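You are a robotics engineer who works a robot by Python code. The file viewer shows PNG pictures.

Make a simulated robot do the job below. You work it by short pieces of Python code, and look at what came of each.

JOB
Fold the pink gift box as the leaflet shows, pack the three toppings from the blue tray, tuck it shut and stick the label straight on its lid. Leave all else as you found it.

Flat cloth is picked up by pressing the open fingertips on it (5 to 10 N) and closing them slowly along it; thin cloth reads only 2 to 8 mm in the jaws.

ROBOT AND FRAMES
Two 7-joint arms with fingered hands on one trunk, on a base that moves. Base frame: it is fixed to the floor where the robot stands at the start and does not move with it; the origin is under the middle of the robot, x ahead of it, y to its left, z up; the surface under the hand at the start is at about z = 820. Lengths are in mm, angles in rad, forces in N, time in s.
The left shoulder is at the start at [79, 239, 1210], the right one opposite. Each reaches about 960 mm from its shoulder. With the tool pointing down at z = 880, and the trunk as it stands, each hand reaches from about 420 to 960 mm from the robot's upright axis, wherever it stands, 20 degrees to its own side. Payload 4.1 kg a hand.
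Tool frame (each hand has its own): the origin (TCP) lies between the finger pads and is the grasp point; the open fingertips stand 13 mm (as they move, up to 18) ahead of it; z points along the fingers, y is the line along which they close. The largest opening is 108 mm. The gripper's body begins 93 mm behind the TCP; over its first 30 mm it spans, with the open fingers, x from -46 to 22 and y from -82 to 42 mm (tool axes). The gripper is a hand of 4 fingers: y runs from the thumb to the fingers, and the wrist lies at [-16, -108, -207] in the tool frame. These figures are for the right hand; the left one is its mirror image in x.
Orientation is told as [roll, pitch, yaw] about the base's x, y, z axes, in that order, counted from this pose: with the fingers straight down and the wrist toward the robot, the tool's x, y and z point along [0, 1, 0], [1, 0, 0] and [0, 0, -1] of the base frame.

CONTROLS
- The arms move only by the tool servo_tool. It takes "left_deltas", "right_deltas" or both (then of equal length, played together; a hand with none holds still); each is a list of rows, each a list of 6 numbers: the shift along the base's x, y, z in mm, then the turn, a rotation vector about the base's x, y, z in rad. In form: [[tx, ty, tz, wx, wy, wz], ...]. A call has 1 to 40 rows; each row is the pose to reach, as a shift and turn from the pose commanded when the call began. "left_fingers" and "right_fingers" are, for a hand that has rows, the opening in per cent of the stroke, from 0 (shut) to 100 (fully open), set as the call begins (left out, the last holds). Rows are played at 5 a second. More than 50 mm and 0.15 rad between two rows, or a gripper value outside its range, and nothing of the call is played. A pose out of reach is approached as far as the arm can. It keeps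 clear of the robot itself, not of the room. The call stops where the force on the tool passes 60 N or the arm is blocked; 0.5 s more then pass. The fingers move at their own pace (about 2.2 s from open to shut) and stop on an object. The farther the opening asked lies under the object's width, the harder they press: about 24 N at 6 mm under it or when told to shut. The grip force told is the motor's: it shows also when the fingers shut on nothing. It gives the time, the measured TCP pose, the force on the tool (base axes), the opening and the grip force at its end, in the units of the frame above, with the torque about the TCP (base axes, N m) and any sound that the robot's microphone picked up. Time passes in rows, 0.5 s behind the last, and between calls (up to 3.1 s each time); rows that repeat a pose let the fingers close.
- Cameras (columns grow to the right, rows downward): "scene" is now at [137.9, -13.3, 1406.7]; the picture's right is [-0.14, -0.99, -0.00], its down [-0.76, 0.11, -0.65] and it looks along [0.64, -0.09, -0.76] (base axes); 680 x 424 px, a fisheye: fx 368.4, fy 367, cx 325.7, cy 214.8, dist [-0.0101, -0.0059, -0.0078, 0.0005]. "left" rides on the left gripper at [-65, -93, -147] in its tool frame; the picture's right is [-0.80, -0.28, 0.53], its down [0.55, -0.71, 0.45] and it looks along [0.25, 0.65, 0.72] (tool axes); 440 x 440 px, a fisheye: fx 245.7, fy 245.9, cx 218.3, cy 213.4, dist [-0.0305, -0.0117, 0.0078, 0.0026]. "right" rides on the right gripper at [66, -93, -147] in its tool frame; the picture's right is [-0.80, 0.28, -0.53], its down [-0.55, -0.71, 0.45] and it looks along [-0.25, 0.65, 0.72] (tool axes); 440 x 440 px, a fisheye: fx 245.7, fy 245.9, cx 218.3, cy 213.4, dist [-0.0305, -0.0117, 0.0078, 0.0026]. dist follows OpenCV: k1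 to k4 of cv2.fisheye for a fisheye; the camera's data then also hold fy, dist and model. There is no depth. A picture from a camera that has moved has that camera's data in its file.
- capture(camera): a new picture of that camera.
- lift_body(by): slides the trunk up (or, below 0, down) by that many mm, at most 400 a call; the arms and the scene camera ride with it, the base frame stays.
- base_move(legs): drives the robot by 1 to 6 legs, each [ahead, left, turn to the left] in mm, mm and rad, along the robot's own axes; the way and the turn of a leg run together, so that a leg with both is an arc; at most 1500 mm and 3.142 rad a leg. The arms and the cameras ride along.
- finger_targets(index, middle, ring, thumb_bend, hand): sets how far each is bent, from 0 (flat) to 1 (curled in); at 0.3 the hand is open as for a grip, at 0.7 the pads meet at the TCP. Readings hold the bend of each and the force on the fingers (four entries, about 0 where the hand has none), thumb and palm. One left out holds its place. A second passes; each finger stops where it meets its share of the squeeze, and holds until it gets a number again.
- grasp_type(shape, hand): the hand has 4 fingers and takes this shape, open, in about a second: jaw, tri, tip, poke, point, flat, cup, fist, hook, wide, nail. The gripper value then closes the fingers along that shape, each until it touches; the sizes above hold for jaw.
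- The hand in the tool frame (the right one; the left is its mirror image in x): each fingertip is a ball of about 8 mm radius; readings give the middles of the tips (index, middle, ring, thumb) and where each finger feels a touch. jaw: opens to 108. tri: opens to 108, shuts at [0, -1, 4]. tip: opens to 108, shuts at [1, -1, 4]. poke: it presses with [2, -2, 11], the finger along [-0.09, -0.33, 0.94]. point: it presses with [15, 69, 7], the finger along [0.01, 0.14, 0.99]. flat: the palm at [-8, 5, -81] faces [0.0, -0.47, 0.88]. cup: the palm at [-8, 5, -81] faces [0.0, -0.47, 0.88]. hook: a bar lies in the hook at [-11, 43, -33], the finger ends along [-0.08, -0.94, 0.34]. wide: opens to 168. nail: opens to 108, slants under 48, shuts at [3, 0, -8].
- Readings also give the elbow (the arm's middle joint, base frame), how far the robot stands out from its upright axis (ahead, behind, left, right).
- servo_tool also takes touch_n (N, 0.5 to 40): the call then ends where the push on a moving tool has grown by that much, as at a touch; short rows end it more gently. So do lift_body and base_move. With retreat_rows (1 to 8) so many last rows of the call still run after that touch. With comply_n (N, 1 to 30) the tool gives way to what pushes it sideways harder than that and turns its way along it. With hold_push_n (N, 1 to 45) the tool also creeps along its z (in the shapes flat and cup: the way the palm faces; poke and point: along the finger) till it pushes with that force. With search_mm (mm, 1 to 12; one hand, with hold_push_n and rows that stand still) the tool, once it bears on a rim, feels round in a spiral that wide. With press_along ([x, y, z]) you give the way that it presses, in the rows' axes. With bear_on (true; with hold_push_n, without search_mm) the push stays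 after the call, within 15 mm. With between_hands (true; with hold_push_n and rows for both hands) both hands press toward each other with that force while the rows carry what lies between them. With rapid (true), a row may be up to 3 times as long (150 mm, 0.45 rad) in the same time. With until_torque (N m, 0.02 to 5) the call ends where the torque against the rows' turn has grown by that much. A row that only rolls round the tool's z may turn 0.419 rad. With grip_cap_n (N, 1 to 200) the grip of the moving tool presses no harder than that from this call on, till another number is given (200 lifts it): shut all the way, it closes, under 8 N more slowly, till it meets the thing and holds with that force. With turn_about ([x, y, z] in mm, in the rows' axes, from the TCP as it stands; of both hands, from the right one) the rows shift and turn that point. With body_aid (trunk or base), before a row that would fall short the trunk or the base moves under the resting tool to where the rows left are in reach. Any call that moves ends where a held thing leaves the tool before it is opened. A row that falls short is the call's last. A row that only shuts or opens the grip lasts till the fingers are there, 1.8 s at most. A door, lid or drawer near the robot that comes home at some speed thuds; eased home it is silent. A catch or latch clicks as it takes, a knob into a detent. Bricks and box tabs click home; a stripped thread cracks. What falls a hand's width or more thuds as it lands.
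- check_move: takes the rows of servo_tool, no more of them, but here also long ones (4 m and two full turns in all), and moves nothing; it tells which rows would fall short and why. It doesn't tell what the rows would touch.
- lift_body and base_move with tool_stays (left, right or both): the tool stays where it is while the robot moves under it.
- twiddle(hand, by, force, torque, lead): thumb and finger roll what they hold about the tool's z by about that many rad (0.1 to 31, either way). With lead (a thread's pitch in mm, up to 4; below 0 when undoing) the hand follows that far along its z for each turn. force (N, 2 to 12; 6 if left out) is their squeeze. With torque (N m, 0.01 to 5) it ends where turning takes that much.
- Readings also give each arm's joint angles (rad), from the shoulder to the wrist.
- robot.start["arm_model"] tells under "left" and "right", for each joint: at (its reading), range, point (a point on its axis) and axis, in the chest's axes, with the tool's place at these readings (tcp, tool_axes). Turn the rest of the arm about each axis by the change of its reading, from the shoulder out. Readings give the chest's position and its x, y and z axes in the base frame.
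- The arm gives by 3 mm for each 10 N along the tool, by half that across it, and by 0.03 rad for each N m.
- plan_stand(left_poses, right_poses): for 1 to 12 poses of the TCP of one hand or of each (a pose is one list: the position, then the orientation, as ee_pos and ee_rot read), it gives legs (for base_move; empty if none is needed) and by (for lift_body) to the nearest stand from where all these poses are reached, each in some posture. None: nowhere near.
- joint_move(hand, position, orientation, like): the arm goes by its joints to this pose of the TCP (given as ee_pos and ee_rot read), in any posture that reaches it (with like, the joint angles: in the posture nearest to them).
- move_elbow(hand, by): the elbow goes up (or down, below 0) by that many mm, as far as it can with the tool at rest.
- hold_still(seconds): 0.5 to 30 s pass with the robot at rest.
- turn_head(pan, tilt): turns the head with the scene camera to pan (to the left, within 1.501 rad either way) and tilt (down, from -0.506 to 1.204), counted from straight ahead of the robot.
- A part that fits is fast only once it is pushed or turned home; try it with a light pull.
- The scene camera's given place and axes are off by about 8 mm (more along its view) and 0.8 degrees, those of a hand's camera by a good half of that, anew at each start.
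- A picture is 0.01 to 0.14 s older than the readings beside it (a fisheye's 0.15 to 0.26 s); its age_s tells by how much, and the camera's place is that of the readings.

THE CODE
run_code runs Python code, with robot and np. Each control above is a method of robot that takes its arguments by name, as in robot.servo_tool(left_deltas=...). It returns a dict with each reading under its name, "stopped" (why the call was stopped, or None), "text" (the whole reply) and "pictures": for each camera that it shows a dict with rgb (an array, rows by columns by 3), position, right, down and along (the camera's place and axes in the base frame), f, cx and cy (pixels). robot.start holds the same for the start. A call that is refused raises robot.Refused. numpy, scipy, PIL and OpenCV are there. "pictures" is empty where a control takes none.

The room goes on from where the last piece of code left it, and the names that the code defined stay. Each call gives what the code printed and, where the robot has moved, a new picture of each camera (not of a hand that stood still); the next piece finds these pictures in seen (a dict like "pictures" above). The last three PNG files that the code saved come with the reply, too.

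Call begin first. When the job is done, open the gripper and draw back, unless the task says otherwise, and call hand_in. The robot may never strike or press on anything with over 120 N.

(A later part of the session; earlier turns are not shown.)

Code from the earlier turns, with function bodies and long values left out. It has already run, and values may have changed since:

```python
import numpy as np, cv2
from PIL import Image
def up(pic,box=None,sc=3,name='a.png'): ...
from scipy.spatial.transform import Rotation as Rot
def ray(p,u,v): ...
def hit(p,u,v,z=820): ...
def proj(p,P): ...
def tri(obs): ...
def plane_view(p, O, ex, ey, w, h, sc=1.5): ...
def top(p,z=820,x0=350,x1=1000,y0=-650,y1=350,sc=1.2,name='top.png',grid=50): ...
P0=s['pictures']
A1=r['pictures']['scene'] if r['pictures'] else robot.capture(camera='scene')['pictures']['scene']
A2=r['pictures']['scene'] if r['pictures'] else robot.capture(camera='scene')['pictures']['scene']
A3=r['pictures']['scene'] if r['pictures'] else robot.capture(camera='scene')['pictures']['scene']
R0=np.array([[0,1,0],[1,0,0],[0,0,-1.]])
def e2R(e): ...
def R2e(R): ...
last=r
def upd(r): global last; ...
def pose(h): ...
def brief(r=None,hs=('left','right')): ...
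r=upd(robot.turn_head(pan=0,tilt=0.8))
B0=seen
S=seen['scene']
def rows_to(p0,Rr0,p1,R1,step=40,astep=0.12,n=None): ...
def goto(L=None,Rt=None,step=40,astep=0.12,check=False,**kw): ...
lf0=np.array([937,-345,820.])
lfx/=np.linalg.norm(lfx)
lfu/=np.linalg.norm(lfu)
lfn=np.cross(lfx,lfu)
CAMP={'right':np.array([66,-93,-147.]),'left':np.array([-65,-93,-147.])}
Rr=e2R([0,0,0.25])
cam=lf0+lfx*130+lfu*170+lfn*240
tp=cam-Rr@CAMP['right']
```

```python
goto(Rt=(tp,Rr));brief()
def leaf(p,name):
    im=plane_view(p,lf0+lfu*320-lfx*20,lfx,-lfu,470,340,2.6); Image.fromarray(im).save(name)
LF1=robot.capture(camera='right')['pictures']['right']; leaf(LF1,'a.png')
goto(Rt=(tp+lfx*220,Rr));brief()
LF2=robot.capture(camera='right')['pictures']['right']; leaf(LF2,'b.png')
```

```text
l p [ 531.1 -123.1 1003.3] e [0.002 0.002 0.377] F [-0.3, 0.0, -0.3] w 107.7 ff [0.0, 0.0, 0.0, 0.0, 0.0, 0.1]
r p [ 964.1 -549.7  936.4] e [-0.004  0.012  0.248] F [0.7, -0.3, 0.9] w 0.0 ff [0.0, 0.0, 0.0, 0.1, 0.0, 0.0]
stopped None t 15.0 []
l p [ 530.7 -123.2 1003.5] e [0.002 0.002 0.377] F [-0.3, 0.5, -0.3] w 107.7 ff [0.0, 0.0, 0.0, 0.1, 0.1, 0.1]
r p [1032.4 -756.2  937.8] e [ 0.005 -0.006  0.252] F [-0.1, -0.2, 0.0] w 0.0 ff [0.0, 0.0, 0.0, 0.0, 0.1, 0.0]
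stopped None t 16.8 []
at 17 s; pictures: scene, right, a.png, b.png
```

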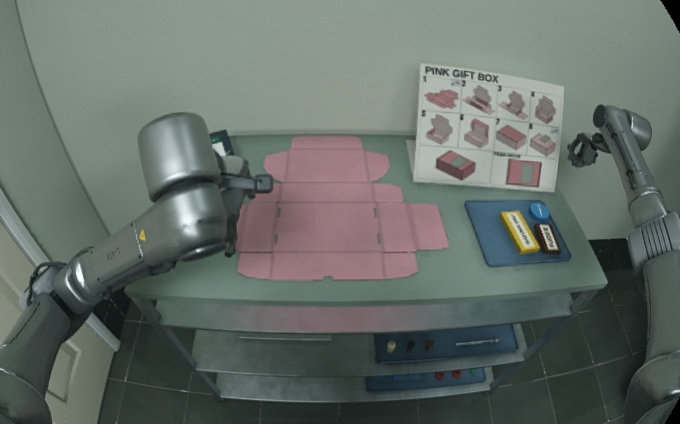

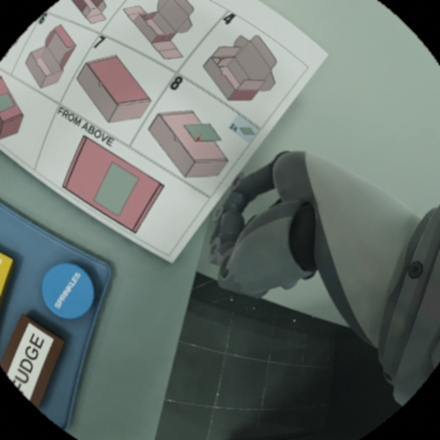

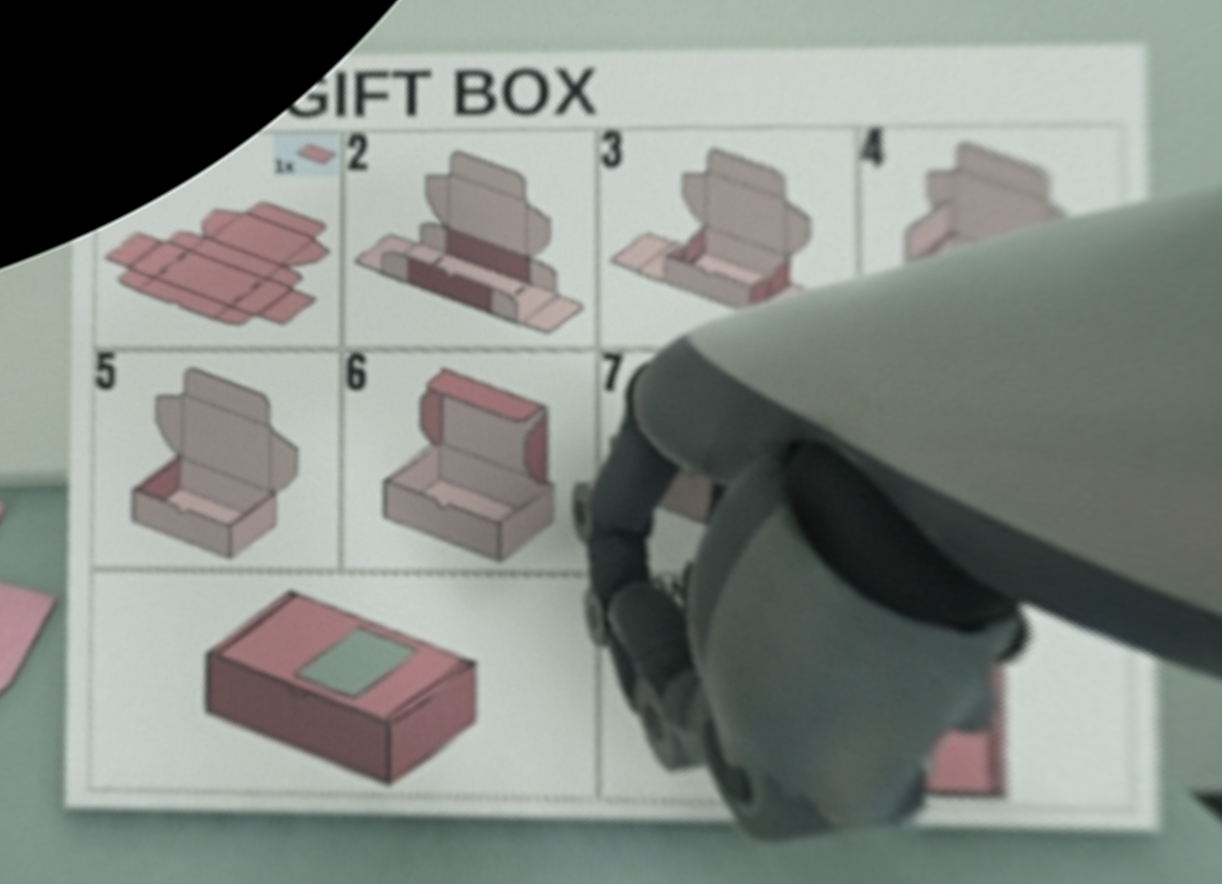

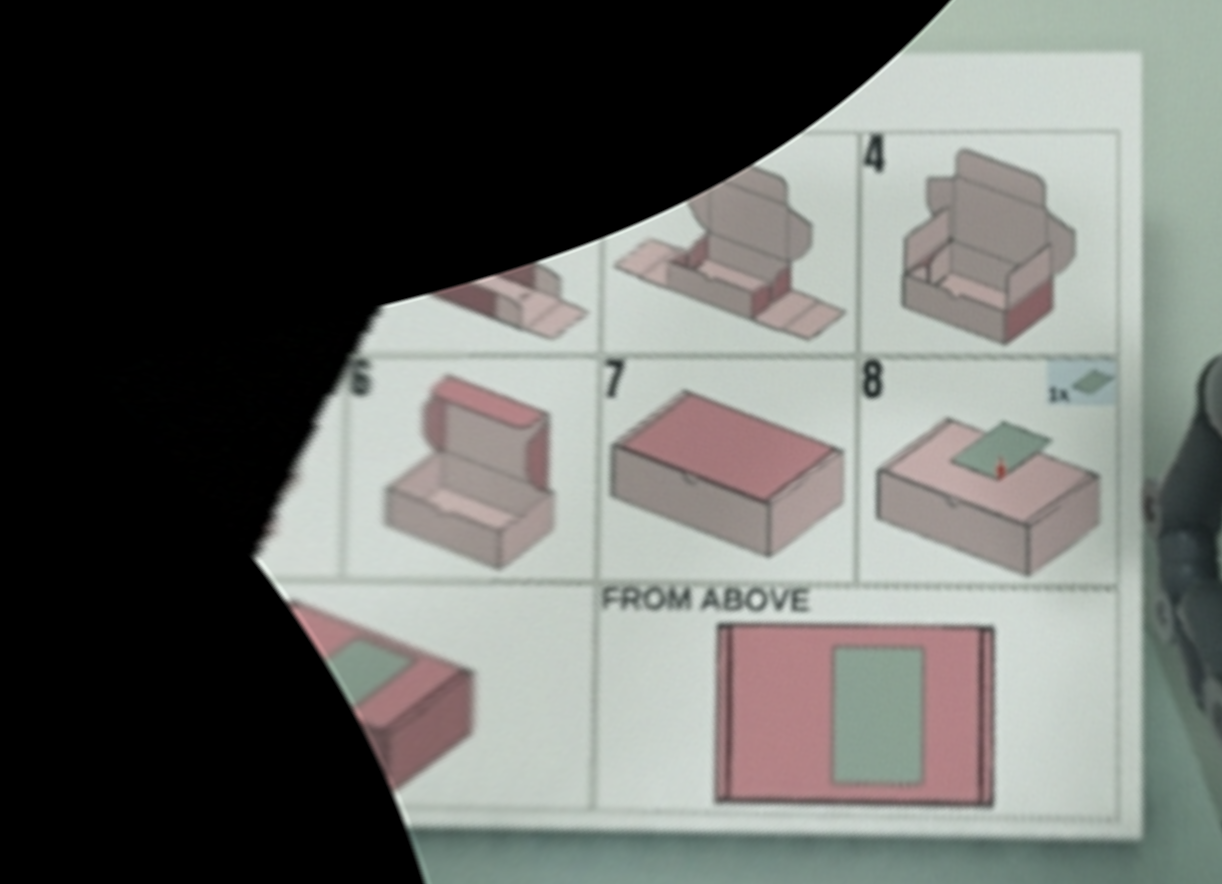

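```python
WO=np.array([715,-195,820.]); WH=0.375
def Rz(a): return Rot.from_euler('z',a).as_matrix()
def Rx(a): return Rot.from_euler('x',a).as_matrix()
def Ry(a): return Rot.from_euler('y',a).as_matrix()
def w2b(p): return WO+np.asarray(p,float)@Rz(WH).T
def b2w(p): return (np.asarray(p,float)-WO)@Rz(WH)
def WP(p,e=(0,0,0)):
    Rm=e if np.shape(e)==(3,3) else e2R(e)
    return (w2b(p),Rz(WH)@Rm)
def wpose(h):
    p,Rm=pose(h); return b2w(p),Rz(-WH)@Rm
def cap(c): 
    p=robot.capture(camera=c)['pictures'][c]; p['cam']=c; return p
def topw(p,z=0,x0=-200,x1=380,y0=-300,y1=300,sc=1.8,name='a.png',grid=50):
    im=plane_view(p,w2b([x1,y1,z]),Rz(WH)@[0,-1,0],Rz(WH)@[-1,0,0],y1-y0,x1-x0,sc).copy()
    if grid:
        for x in range(int(np.ceil(x0/grid))*grid,x1,grid):
            r=int(round((x1-x)*sc)); 
            for y in range(int(np.ceil(y0/grid))*grid,y1,grid):
                c=int(round((y1-y)*sc)); cv2.drawMarker(im,(c,r),(255,255,0),cv2.MARKER_CROSS,5,1)
            cv2.putText(im,str(x),(0,r),0,0.4,(255,255,0),1)
        for y in range(int(np.ceil(y0/grid))*grid,y1,grid):
            c=int((y1-y)*sc); cv2.putText(im,str(y),(c-12,10),0,0.4,(255,255,0),1)
    if name: Image.fromarray(im).save(name)
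    return im
CAL=[]
for k in P0: P0[k]['cam']=k; CAL.append(P0[k])
for p in (A1,A2,A3): p['cam']='scene'; CAL.append(p)
for k in B0: B0[k]['cam']=k; CAL.append(B0[k])
goto(Rt=WP([30,-480,160]));
upd(robot.grasp_type(shape='fist',hand='left'))
goto(L=WP([0,330,190]),Rt=WP([0,-330,190]));brief()
upd(robot.hold_still(seconds=0.5))
for c in ('scene','left','right'): CAL.append(cap(c))
topw(CAL[-3],name='a.png');topw(CAL[-2],name='b.png');topw(CAL[-1],name='c.png');
```

```text
l p [ 594.3  112.1 1010.6] e [0.    0.    0.374] F [0.6, -0.2, -0.7] w 0.0 ff [0.0, 0.0, 0.1, 0.0, 0.0, 0.0]
r p [ 836.2 -500.6 1008.2] e [ 0.003 -0.005  0.382] F [-0.9, 0.7, 0.0] w 0.0 ff [0.0, 0.1, 0.0, 0.0, 0.0, 0.0]
stopped None t 23.4 []
at 24 s; pictures: scene, right, left, a.png, b.png, c.png
```

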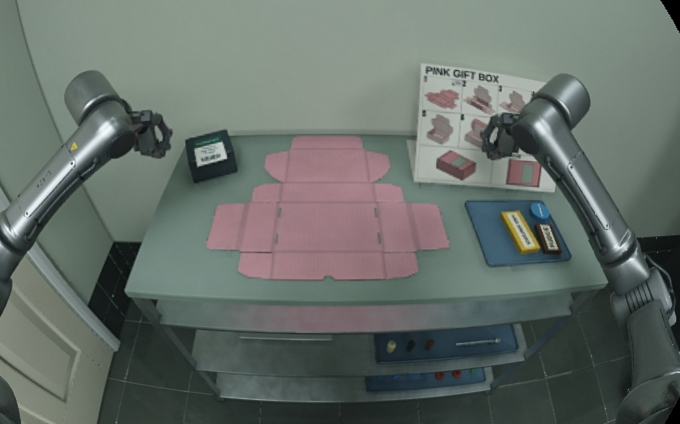

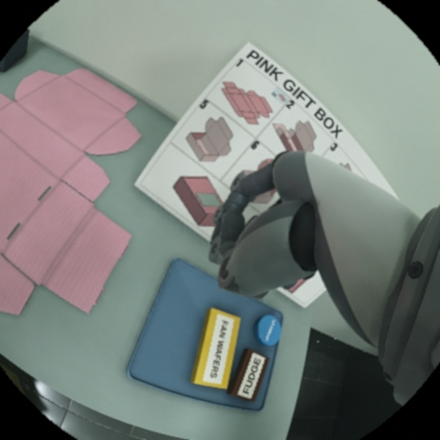

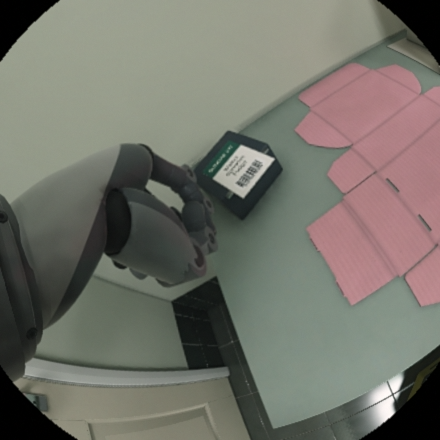

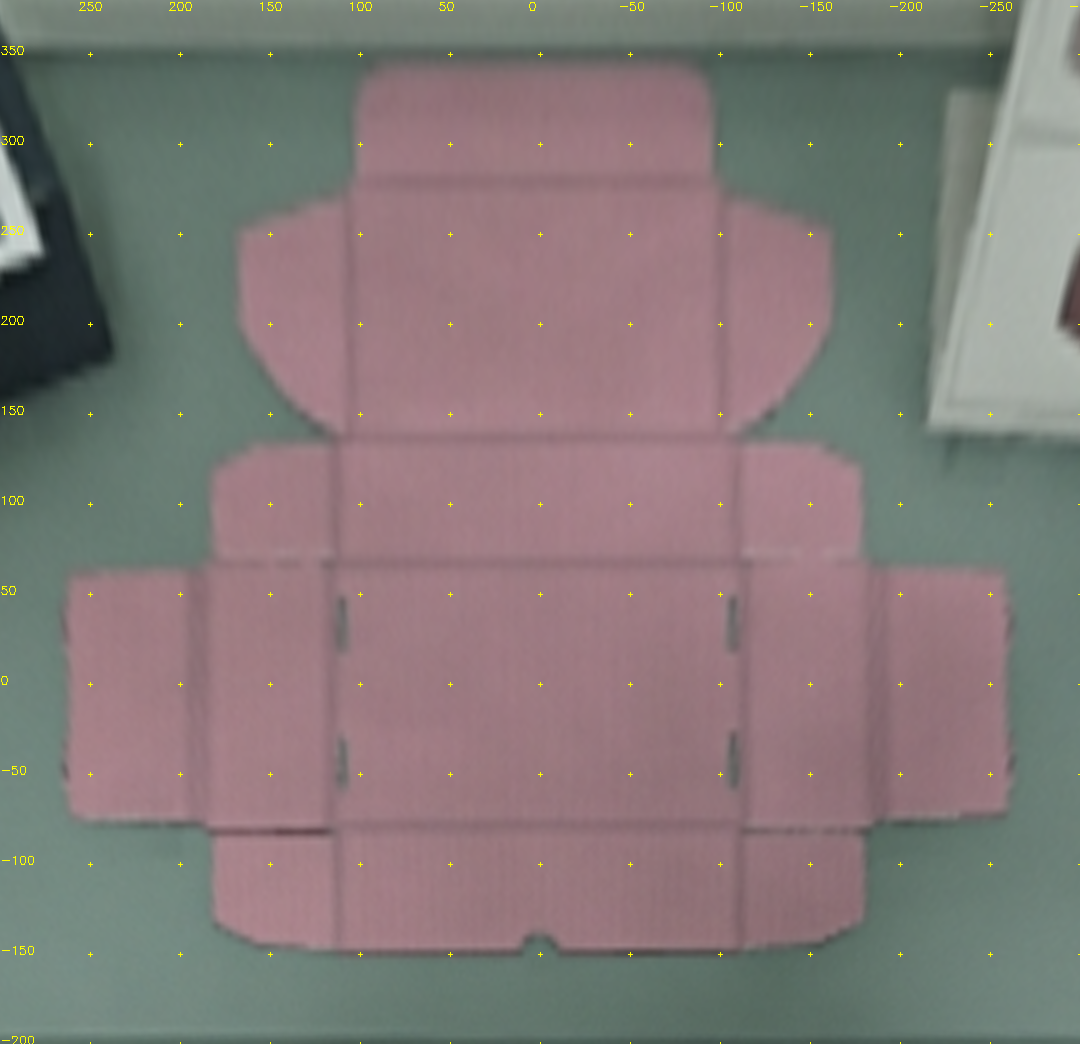

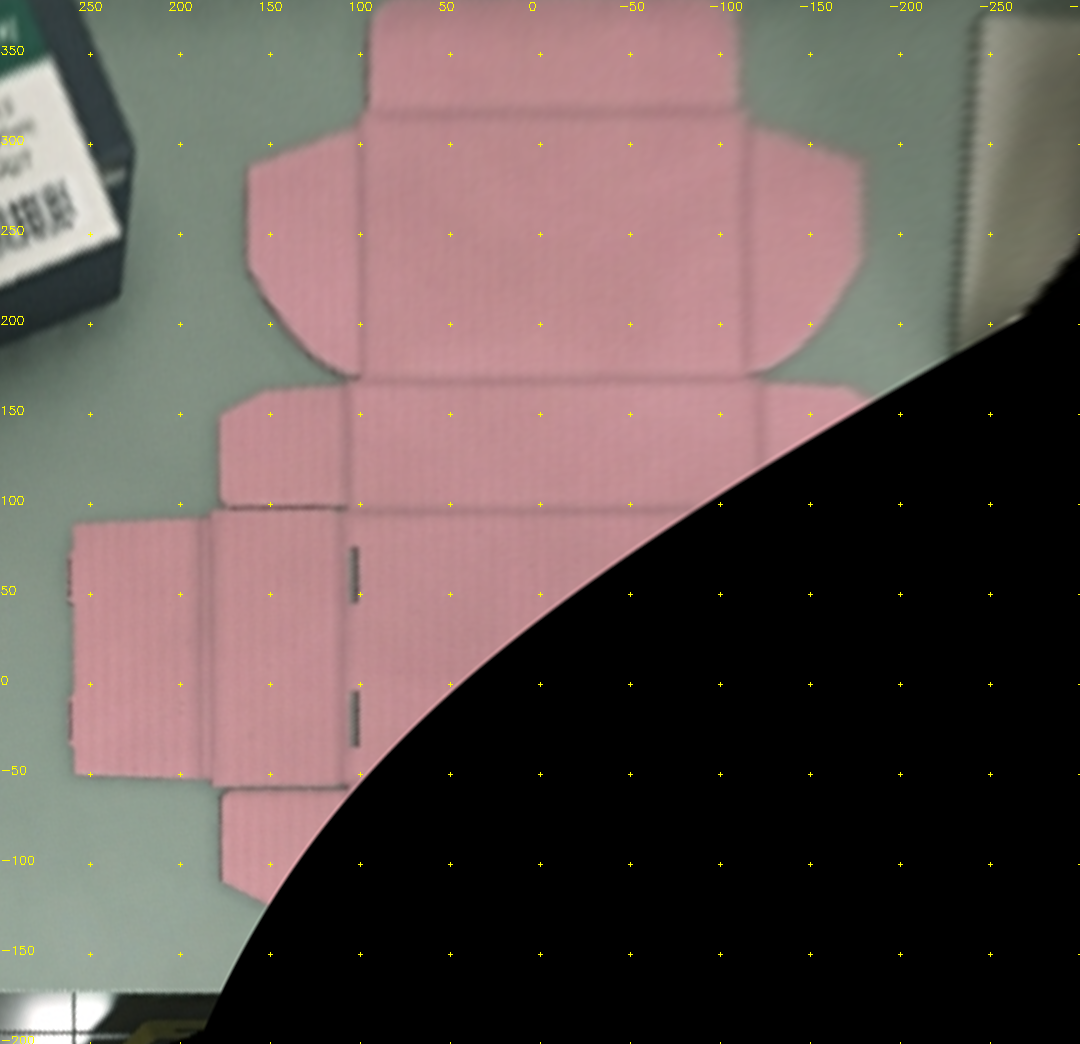

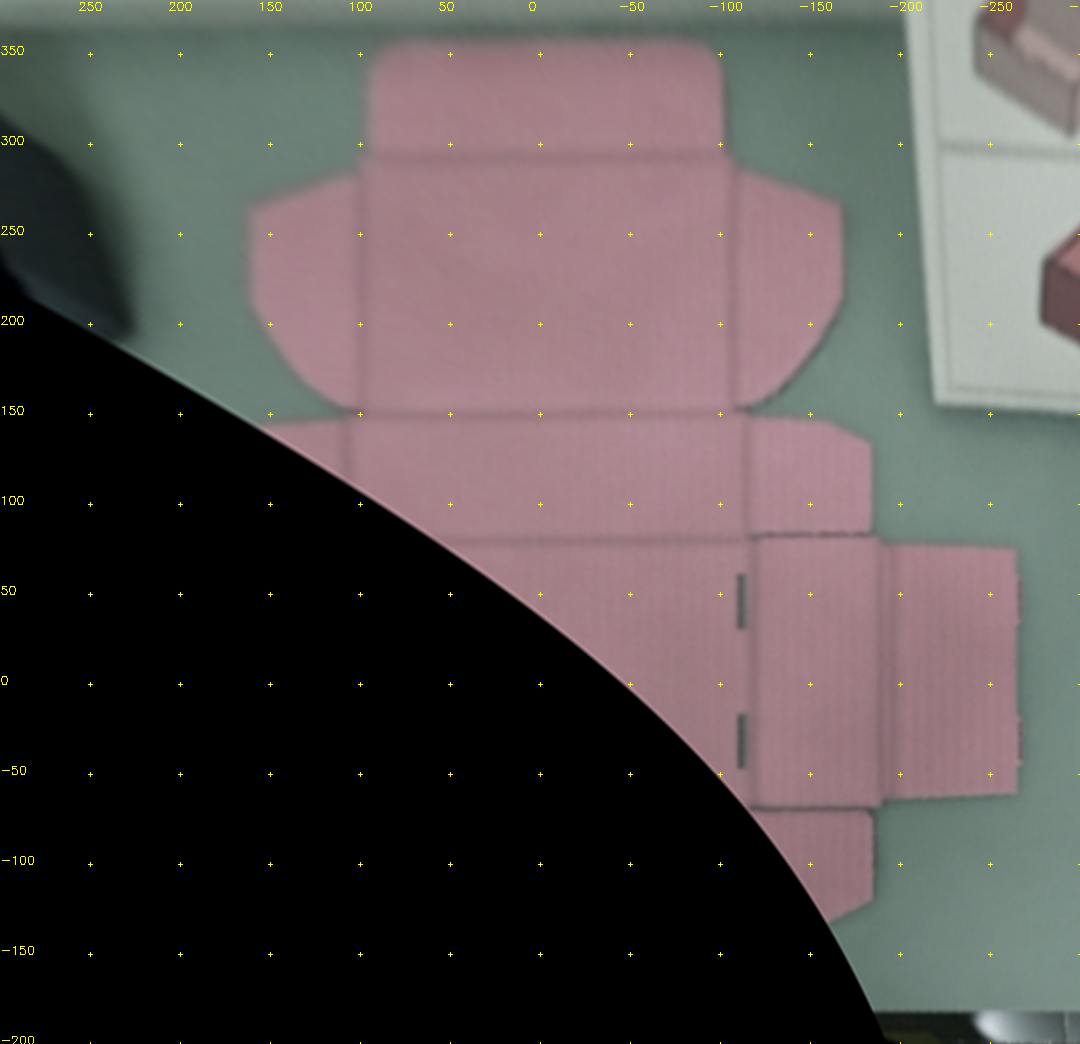

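```python
def snap(cs):
    upd(robot.hold_still(seconds=0.5))
    for c in cs: CAL.append(cap(c))
for (p,e) in [([0,200,200],[0,0,-0.3]),([60,220,90],[0,0,-0.6]),([-20,200,110],[0,0,-1.1]),([100,170,200],[0,0.3,-0.5]),([30,150,110],[0,0,0])]:
    pr=[p[0],-p[1],p[2]]; er=[-e[0],e[1],-e[2]]
    t=goto(L=WP(p,e),Rt=WP(pr,er),check=True); print(t.split('\n')[0])
    goto(L=WP(p,e),Rt=WP(pr,er)); brief()
    snap(['left','right'])
Image.fromarray(np.vstack([np.hstack([CAL[-10+2*i]['rgb'] for i in range(5)]),np.hstack([CAL[-9+2*i]['rgb'] for i in range(5)])])).save('a.png')
```

```text
every row is in reach
l p [ 640.6   -8.9 1019.2] e [ 0.001 -0.001  0.072] F [0.1, 0.1, 0.4] w 0.0 ff [0.0, 0.1, 0.0, 0.0, 0.1, 0.0]
r p [ 788.1 -381.9 1022.1] e [0.    0.001 0.672] F [-0.6, -0.2, -0.4] w 0.0 ff [0.0, 0.0, 0.0, 0.0, 0.0, 0.1]
stopped None t 25.3 []
every row is in reach
l p [690.9  31.9 911. ] e [-0.001 -0.003 -0.223] F [0.1, 1.4, 0.2] w 0.0 ff [0.0, 0.1, 0.0, 0.0, 0.0, 0.1]
r p [ 849.2 -379.5  908.9] e [-0.003 -0.002  0.971] F [0.7, -0.3, -0.3] w 0.0 ff [0.0, 0.0, 0.1, 0.1, 0.0, 0.1]
stopped None t 27.3 []
every row is in reach
l p [623.  -16.2 929.6] e [-0.001 -0.001 -0.725] F [-0.5, -0.8, 0.1] w 0.0 ff [0.0, 0.0, 0.0, 0.0, 0.0, 0.1]
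r p [ 768.1 -388.1  929.6] e [-1.000e-03  6.000e-03  1.479e+00] F [0.2, 0.8, -0.1] w 0.0 ff [0.0, 0.1, 0.0, 0.0, 0.0, 0.0]
stopped None t 29.3 []
every row is in reach
l p [ 746.2   -2.2 1022.2] e [ 0.     0.306 -0.123] F [-0.5, -1.5, 0.0] w 0.0 ff [0.0, 0.0, 0.0, 0.0, 0.1, 0.0]
r p [ 871.2 -314.9 1020.4] e [-0.001  0.297  0.871] F [0.1, 0.7, -0.9] w 0.0 ff [0.0, 0.0, 0.0, 0.0, 0.1, 0.1]
stopped None t 31.5 []
every row is in reach
l p [687.8 -44.6 930.4] e [-0.005 -0.004  0.377] F [0.1, 0.8, 0.6] w 0.0 ff [0.0, 0.0, 0.0, 0.1, 0.0, 0.0]
r p [ 796.9 -322.2  930.5] e [0.    0.001 0.38 ] F [-0.3, -0.1, 0.1] w 0.0 ff [0.1, 0.0, 0.0, 0.0, 0.0, 0.0]
stopped None t 33.5 []
at 34 s; pictures: scene, right, left
```

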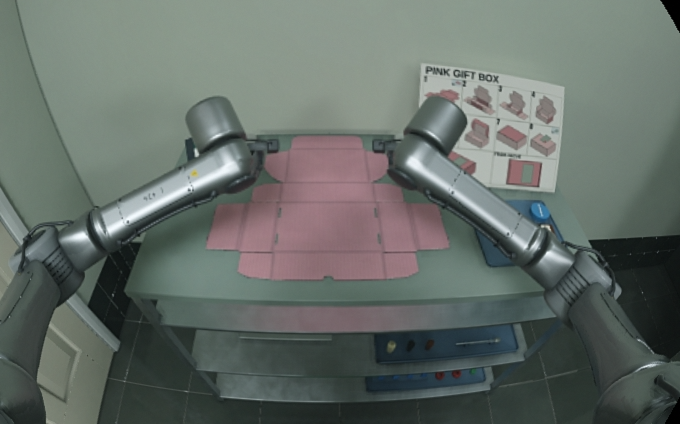

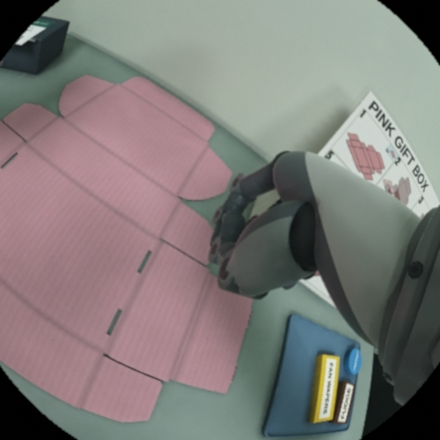

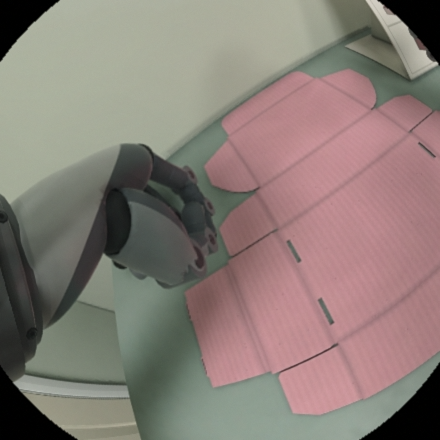

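```python
from scipy.optimize import least_squares
CORR={c:np.zeros(6) for c in ('scene','left','right')}
def fix(p,c=None,corr=None):
    c=c or p['cam']; k=CORR[c] if corr is None else corr
    raw=p.get('raw') or {a:np.array(p[a],float) for a in ('position','right','down','along')}
    M=np.stack([raw['right'],raw['down'],raw['along']],1)
    U,_,Vt=np.linalg.svd(M); M=U@Vt
    M2=M@Rot.from_rotvec(k[3:]).as_matrix()
    q=dict(p); q.update(raw=raw,cam=c,position=raw['position']+M@k[:3],right=M2[:,0],down=M2[:,1],along=M2[:,2]); return q
def patch(p,c,z,half,sc=2):
    O=w2b([c[0]+half,c[1]+half,z]); im=plane_view(p,O,Rz(WH)@[0,-1,0],Rz(WH)@[-1,0,0],2*half,2*half,sc).astype(np.float32)
    g=np.log(im+10); f=(g[...,0]-g[...,1])*1.0+0.5*g[...,0]
    return cv2.GaussianBlur(f,(0,0),1.5)
ref=CAL[9]; print(ref['cam'])
feat=[(33,110),(-43,110),(34,-107),(-42,-107),(61,261),(-75,261),(63,-258),(-72,-258),(-133,181),(-131,-180),(120,182),(122,-178),(253,167),(253,-162),(137,108),(138,-105),(-142,0),(-80,183),(-80,-182),(66,183),(67,-181),(338,95),(338,-90),(275,104),(276,-100)]
def match(zt,Xs,srch,thr=0.8):
    obs=[]
    for j,c in enumerate(Xs):
        T=patch(fix(ref),F0[j],zt,17)
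        for i,p in enumerate(CAL):
            q=fix(p); uv=proj(q,w2b([c[0],c[1],zt]))
            H,W=q['rgb'].shape[:2]
            if not(10<uv[0]<W-10 and 10<uv[1]<H-10): continue
            if q['cam']!='scene' and np.hypot(uv[0]-220,uv[1]-215)>245: continue
            I=patch(q,c,zt,17+srch)
            m=cv2.matchTemplate(I,T,cv2.TM_CCOEFF_NORMED); _,mx,_,lo=cv2.minMaxLoc(m)
            if mx<thr or not(0<lo[0]<m.shape[1]-1 and 0<lo[1]<m.shape[0]-1): continue
            x,y=lo; dx=0.5*(m[y,x-1]-m[y,x+1])/(m[y,x-1]-2*m[y,x]+m[y,x+1]); dy=0.5*(m[y-1,x]-m[y+1,x])/(m[y-1,x]-2*m[y,x]+m[y+1,x])
            cc=[c[0]+srch-(y+dy)/2,c[1]+srch-(x+dx)/2,zt]
            obs.append((i,j,proj(q,w2b(cc))))
    return obs
refuv=[proj(fix(ref,corr=np.zeros(6)),w2b([a,b,0])) for a,b in feat]
def ba(obs,Xs,zt,zprior=5):
    cams=['scene','left','right']
    def res(v):
        C={c:v[6*k:6*k+6] for k,c in enumerate(cams)}; z=v[18]; X=v[19:].reshape(-1,2)
        Q=[fix(p,corr=C[p['cam']]) for p in CAL]
        Xb=w2b(np.c_[X,np.full(len(X),z)])
        PR=[proj(q,Xb) for q in Q]
        r=[PR[i][j]-uv for i,j,uv in obs]
        pr=[C[c]/np.array([8,8,8,.015,.015,.015])*0.7 for c in cams]
        return np.concatenate(r+pr+[[z/zprior*0.5]]+[(X-np.array(feat)).ravel()*0.001])
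    v0=np.concatenate([CORR[c] for c in cams]+[[zt]]+[np.array(Xs,float).ravel()])
    o=least_squares(res,v0,loss='soft_l1',f_scale=0.7,x_scale='jac')
    for k,c in enumerate(cams): CORR[c]=o.x[6*k:6*k+6]
    r=o.fun[:2*len(obs)].reshape(-1,2)
    print(len(obs),'med',np.median(np.hypot(*r.T)),'z',o.x[18],{c:np.round(CORR[c],4) for c in cams})
    return o.x[19:].reshape(-1,2),o.x[18],r
zt=0; Xs=np.array(feat,float); F0=Xs.copy()
obs=match(zt,Xs,38,0.85); Xs,zt,rr=ba(obs,Xs,zt)
for it in range(2):
    F0=[b2w(hit(fix(ref),*uv,820+zt))[:2] for uv in refuv]
    obs=match(zt,Xs,7,0.85); Xs,zt,rr=ba(obs,Xs,zt)
for i in range(len(CAL)):
    k=[n for n,o in enumerate(obs) if o[0]==i]
    if k: print(i,CAL[i]['cam'],len(k),np.round(rr[k].mean(0),2),np.round(rr[k].std(0),2))
print(np.round(Xs,1))
```

```text
scene
425 med 0.5928518189850608 z 3.0513306693426583 {'scene': array([ 1.9412e+00, -9.0584e+00, -4.2665e+00,  3.4000e-03,  3.3000e-03,
       -3.7000e-03]), 'left': array([ 3.2085e+00,  3.6368e+00, -5.9416e+00, -5.4000e-03,  7.0000e-04,
        7.6000e-03]), 'right': array([ 7.0457e+00, -1.3593e+00, -2.2000e-01,  2.8000e-03, -6.3000e-03,
        2.1000e-03])}
432 med 0.5574532925568213 z 2.9389488216847597 {'scene': array([ 2.3899e+00, -8.7883e+00, -3.8873e+00,  3.7000e-03,  2.8000e-03,
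       -3.5000e-03]), 'left': array([ 3.2224e+00,  3.8049e+00, -5.3857e+00, -5.2000e-03,  1.7000e-03,
        6.9000e-03]), 'right': array([ 6.7835e+00, -1.2234e+00, -1.6050e-01,  2.7000e-03, -5.7000e-03,
        2.6000e-03])}
432 med 0.5653281577803999 z 2.943036038544208 {'scene': array([ 2.3320e+00, -8.8025e+00, -3.8705e+00,  3.7000e-03,  2.9000e-03,
       -3.5000e-03]), 'left': array([ 3.2475e+00,  3.8040e+00, -5.3875e+00, -5.2000e-03,  1.6000e-03,
        7.0000e-03]), 'right': array([ 6.7516e+00, -1.2157e+00, -1.9630e-01,  2.6000e-03, -5.6000e-03,
        2.6000e-03])}
0 scene 24 [-0.24  0.02] [0.31 0.3 ]
1 right 20 [-0.09  0.2 ] [0.16 0.24]
2 left 19 [-0.07 -0.17] [0.19 0.26]
3 scene 24 [-0.3   0.19] [0.2  0.16]
4 scene 22 [0.29 0.05] [0.26 0.33]
5 scene 18 [ 0.45 -0.37] [0.28 0.26]
6 scene 22 [-0.14  0.51] [0.33 0.35]
7 right 19 [-0.04 -0.47] [0.15 0.22]
8 left 22 [-0.04  0.17] [0.29 0.23]
9 scene 25 [ 0.08 -0.39] [0.3  0.36]
10 left 16 [-0.35  0.63] [0.21 0.24]
11 right 16 [-0.01 -0.04] [0.23 0.22]
12 left 21 [0.04 0.81] [0.14 0.21]
13 right 21 [-0.2   0.56] [0.21 0.27]
14 left 19 [0.11 0.16] [0.16 0.21]
15 right 19 [0.58 0.27] [0.3  0.32]
16 left 16 [ 0.03 -0.75] [0.3 0.3]
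17 right 16 [-0.61 -0.17] [0.43 0.29]
18 left 20 [ 0.53 -0.45] [0.21 0.29]
19 right 19 [0.49 0.21] [0.25 0.28]
20 left 18 [-0.26 -0.47] [0.49 0.37]
21 right 16 [-0.16 -1.11] [0.37 0.45]
[[  48.   106.3]
 [ -28.8  106.3]
 [  49.1 -113.3]
 [ -27.8 -113.4]
 [  75.6  258.9]
 [ -60.6  258.7]
 [  78.3 -266.2]
 [ -57.8 -265.9]
 [-120.3  177.8]
 [-117.6 -187.2]
 [ 136.   178.8]
 [ 138.5 -185. ]
 [ 270.9  163.3]
 [ 271.9 -169.2]
 [ 154.2  104. ]
 [ 155.4 -111.1]
 [-129.    -5.1]
 [ -66.5  179.5]
 [ -65.9 -188.8]
 [  81.8  179.9]
 [  83.  -187.8]
 [ 356.3   91.3]
 [ 356.5  -96.1]
 [ 294.   100. ]
 [ 295.2 -106.1]]
at 34 s; pictures: none, as the robot has not moved
```

```python
def cap(c): 
    p=robot.capture(camera=c)['pictures'][c]; return fix(p,c)
WO=w2b([9,-3.8,0]); WH+=0.002
print(WO,WH)
def avgtop(idx,z,x0,x1,y0,y1,sc):
    acc=[]
    for i in idx:
        acc.append(topw(fix(CAL[i]),z,x0,x1,y0,y1,sc,None,0).astype(float))
    return np.median(acc,0).astype(np.uint8)
topw(fix(CAL[20]),3,-170,170,0,280,3.2,'a.png',grid=20);
topw(fix(CAL[21]),3,-170,170,-280,0,3.2,'b.png',grid=20);
topw(fix(CAL[18]),3,60,380,-180,180,3,'c.png',grid=20);
```

```text
[ 724.76640421 -195.2394762   820.        ] 0.377
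at 34 s; pictures: a.png, b.png, c.png
```

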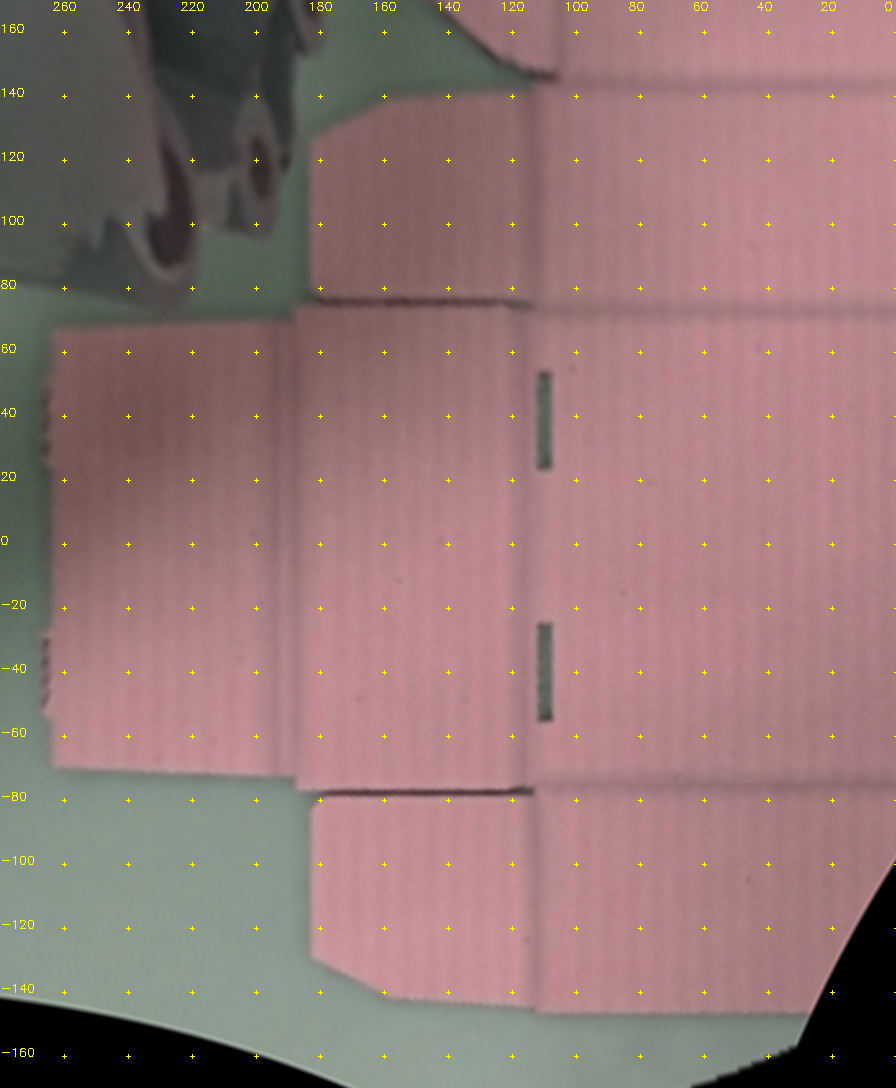

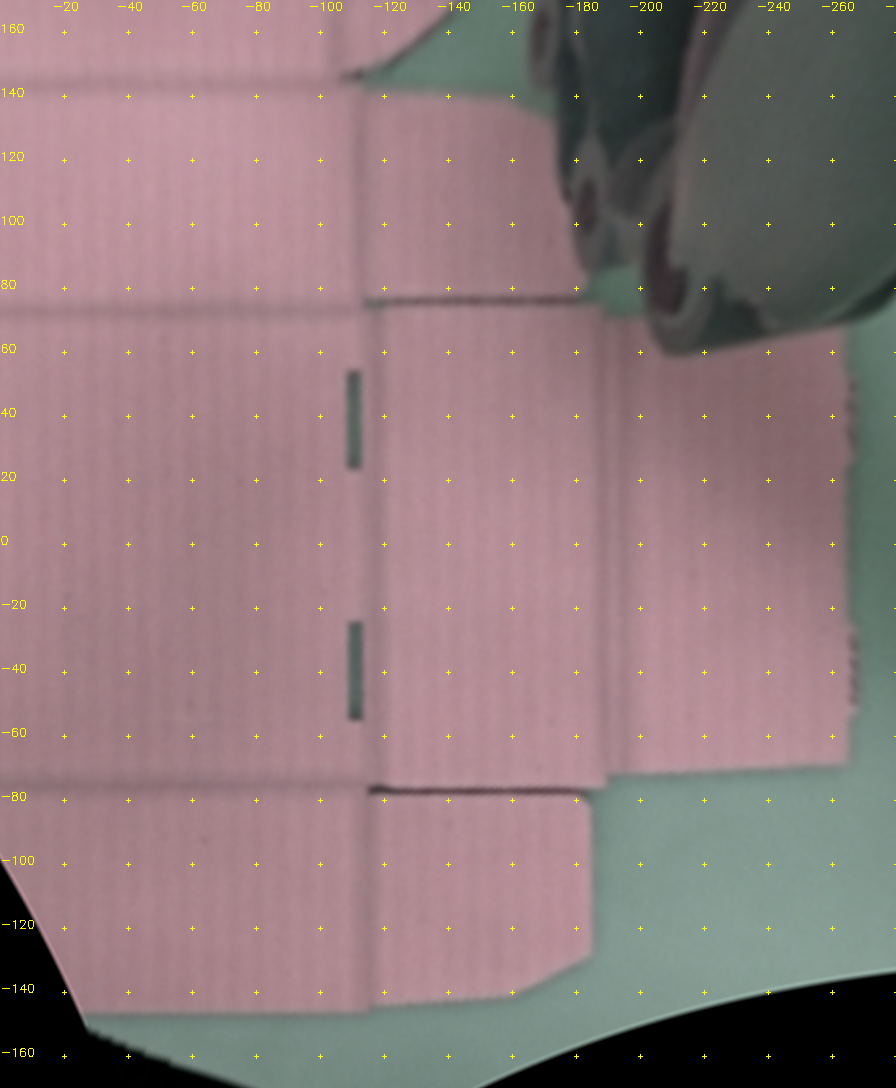

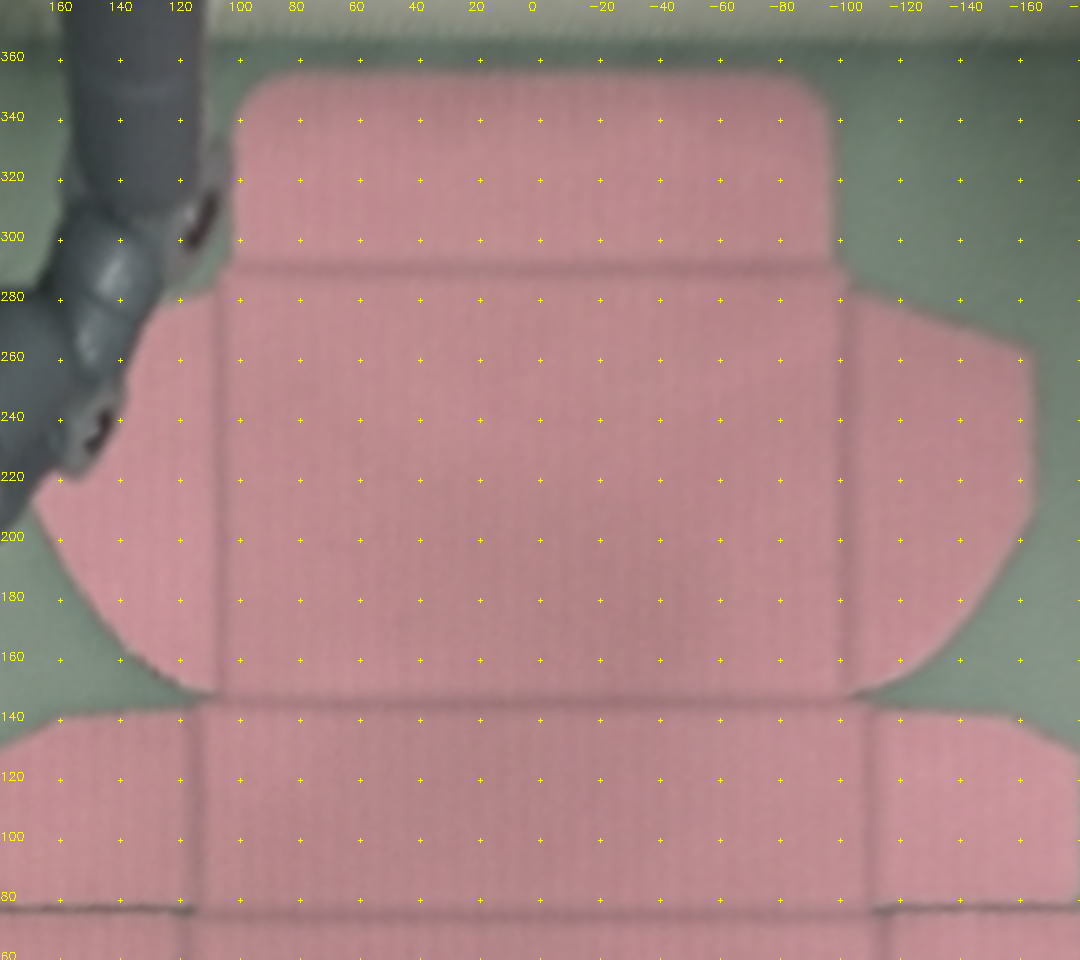

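```python
def W(h):
    p,Rm=wpose(h); return np.round(p,1),np.round(R2e(Rm),3)
def wb(hs=('left','right'),r=None):
    r=r or last
    for h in hs:
        print(h[0],*W(h),'F',np.round(Rz(-WH)@r[h+'_contact_force'],1),'w',r[h+'_grip_width'],'ff',r[h+'_finger forces'])
    ex=[l for l in r['text'].split('\n') if not l.split(':')[0].startswith(('left_','right_','clock','trunk travel','robot x','stands out','chest','head pan'))]
    print('  t',r['clock'],'stopped',r['stopped'],ex)
def tipsw(h):
    p,Rm=wpose(h); return p+np.array(last[h+'_fingertips'])@Rm.T
goto(L=WP([-20,110,70],[0,0,-0.3]),Rt=WP([0,-110,120],[0,0,0.5]))
ims=[]
for sh,op in [('nail',100),('nail',40),('nail',0),('poke',None),('point',None),('flat',None),('hook',None),('tip',0),('jaw',0),('jaw',50)]:
    upd(robot.grasp_type(shape=sh,hand='right'))
    if op is not None: upd(robot.servo_tool(right_deltas=[[0]*6]*6,right_fingers=op))
    print(sh,op,last['right_grip_width'],last['right_fingertips'],last['right_bend'])
    p=cap('left'); ims.append(p)
Image.fromarray(ims[1]['rgb']).resize((880,880),Image.BICUBIC).save('a.png')
```

```text
nail 100 103.8 [[1.4, 59.5, 4.1], [-9.1, -4.1, -50.2], [-27.4, -7.0, -58.6], [-6.4, -61.2, 2.8]] [0.31, 0.93, 0.95, 0.3]
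nail 40 43.3 [[1.7, 29.2, -8.5], [-9.1, -4.1, -50.2], [-26.9, -8.6, -59.9], [-2.1, -29.8, -8.3]] [0.61, 0.93, 0.95, 0.29]
nail 0 0.0 [[4.1, 3.5, -7.4], [-9.0, -4.0, -60.3], [-26.3, -6.5, -69.1], [2.4, -5.7, -10.3]] [0.75, 0.99, 1.0, 0.26]
poke None 0.0 [[2.5, 5.3, 5.9], [-9.3, -4.2, -48.3], [-26.2, -7.7, -56.8], [6.2, -2.5, -42.6]] [0.67, 0.91, 0.93, 1.0]
point None 0.0 [[14.7, 71.5, -1.8], [-10.7, -6.1, -58.5], [-26.8, -11.6, -61.6], [10.5, 36.8, -28.7]] [0.25, 0.98, 0.97, 0.94]
flat None 103.7 [[12.0, 100.6, -23.4], [-11.6, 106.9, -12.9], [-34.7, 96.7, -17.3], [13.5, 53.6, -30.9]] [0.03, 0.05, 0.07, 0.73]
hook None 40.2 [[9.2, 51.8, -13.5], [-11.2, 42.0, -10.4], [-31.1, 38.7, -14.7], [11.8, 44.7, -20.7]] [0.42, 0.49, 0.51, 0.32]
tip 0 44.0 [[-0.3, 33.1, 4.8], [-9.9, -4.0, -50.9], [-26.7, -6.8, -58.7], [-2.3, -24.7, 2.7]] [0.5, 0.93, 0.95, 0.58]
jaw 0 0.0 [[10.2, 5.0, 4.7], [-10.9, -1.8, 0.5], [-26.7, 4.5, -0.5], [2.3, -0.7, 1.3]] [0.7, 0.73, 0.71, 0.74]
jaw 50 54.1 [[9.5, 35.9, 3.5], [-9.8, 33.7, 4.3], [-27.4, 35.8, 1.3], [-2.6, -35.7, 2.5]] [0.5, 0.5, 0.49, 0.5]
at 71 s; pictures: scene, right, left, a.png
```

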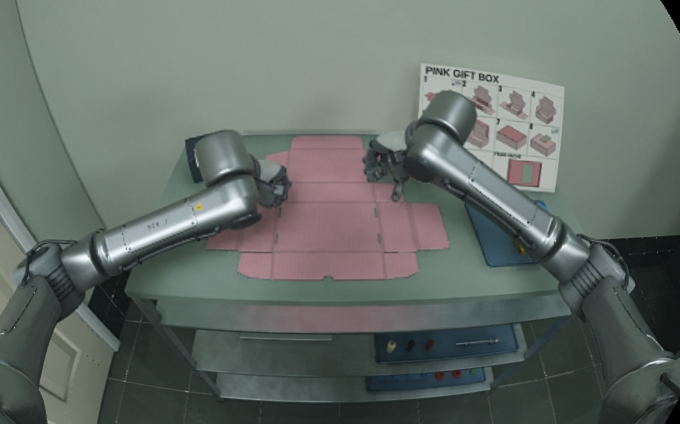

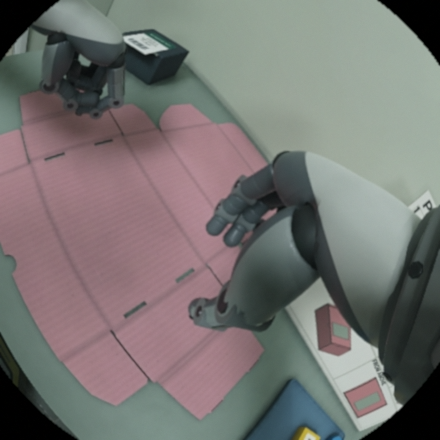

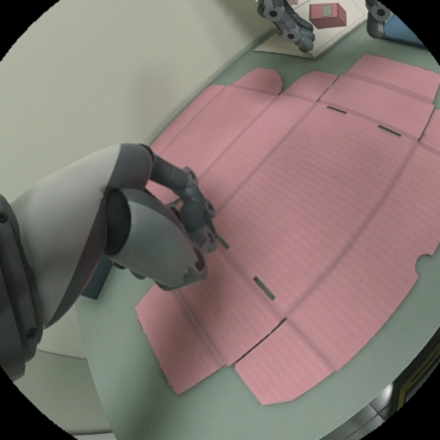

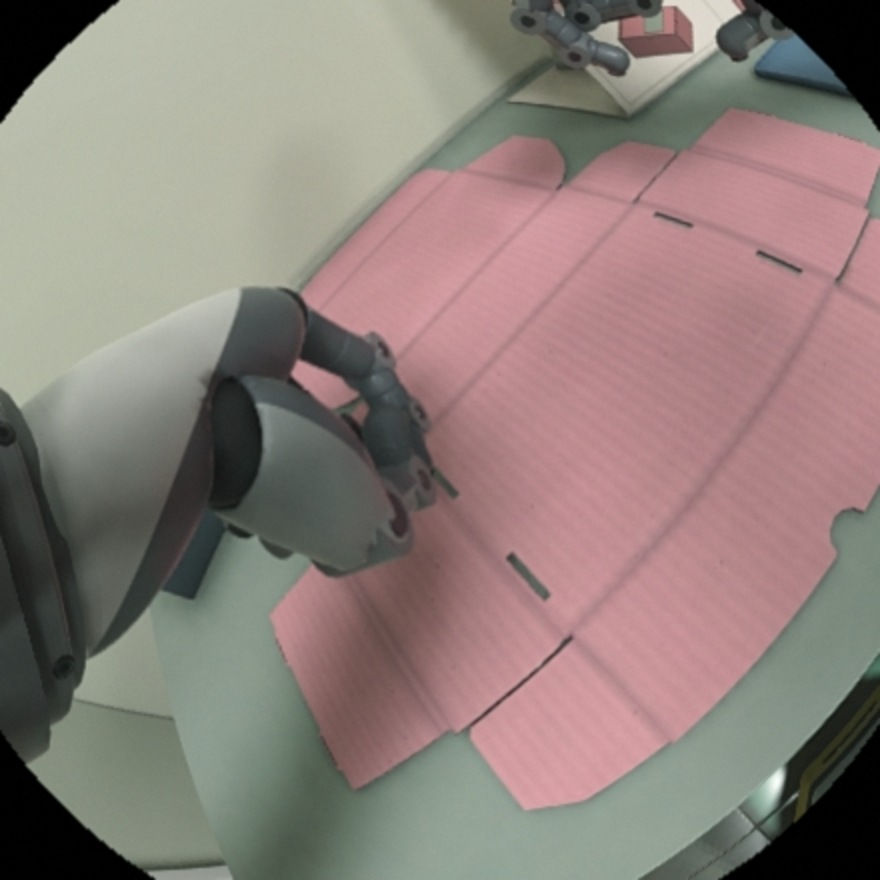

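```python
goto(L=WP([70,110,90],[0,-0.0,-1.0]),Rt=WP([30,-90,60],[0,0,0.0]));wb()
def side(p,h='right',sc=2.5):
    P,Rm=pose(h)
    # plane x_tool=0, columns along -y... rows along z
    return plane_view(p,P+Rm@np.array([0,130,-150]),Rm@[0,-1,0],Rm@[0,0,1],230,180,sc).copy()
def grid_side(im,sc=2.5):
    for y in range(-100,131,20):
        for z in range(-140,31,20):
            cv2.drawMarker(im,(int((130-y)*sc),int((z+150)*sc)),(255,255,0) if (y or z) else (255,0,0),cv2.MARKER_CROSS,5,1)
    return im
ims=[]
for sh,op in [('nail',40),('poke',None),('point',None),('jaw',0),('jaw',100),('flat',None)]:
    upd(robot.grasp_type(shape=sh,hand='right'))
    if op is not None: upd(robot.servo_tool(right_deltas=[[0]*6]*10,right_fingers=op))
    p=cap('left'); ims.append(grid_side(side(p)))
Image.fromarray(np.vstack([np.hstack(ims[:2]),np.hstack(ims[2:4]),np.hstack(ims[4:])])).save('a.png')
```

```text
l [ 70.5 109.8  91.7] [-0.004  0.004 -1.007] F [0.6 0.1 0.6] w 0.0 ff [0.1, 0.0, 0.1, 0.0, 0.0, 0.0]
r [ 30.2 -90.   59.8] [ 0.005  0.    -0.002] F [-0.8 -0.6  0. ] w 54.1 ff [0.0, 0.1, 0.0, 0.1, 0.0, 0.0]
  t 72.5 stopped None ["left joints allow a turn about the tool's z of: [0.698, -1.745]", "right joints allow a turn about the tool's z of: [1.92, -2.094]"]
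at 91 s; pictures: scene, right, left, a.png
```

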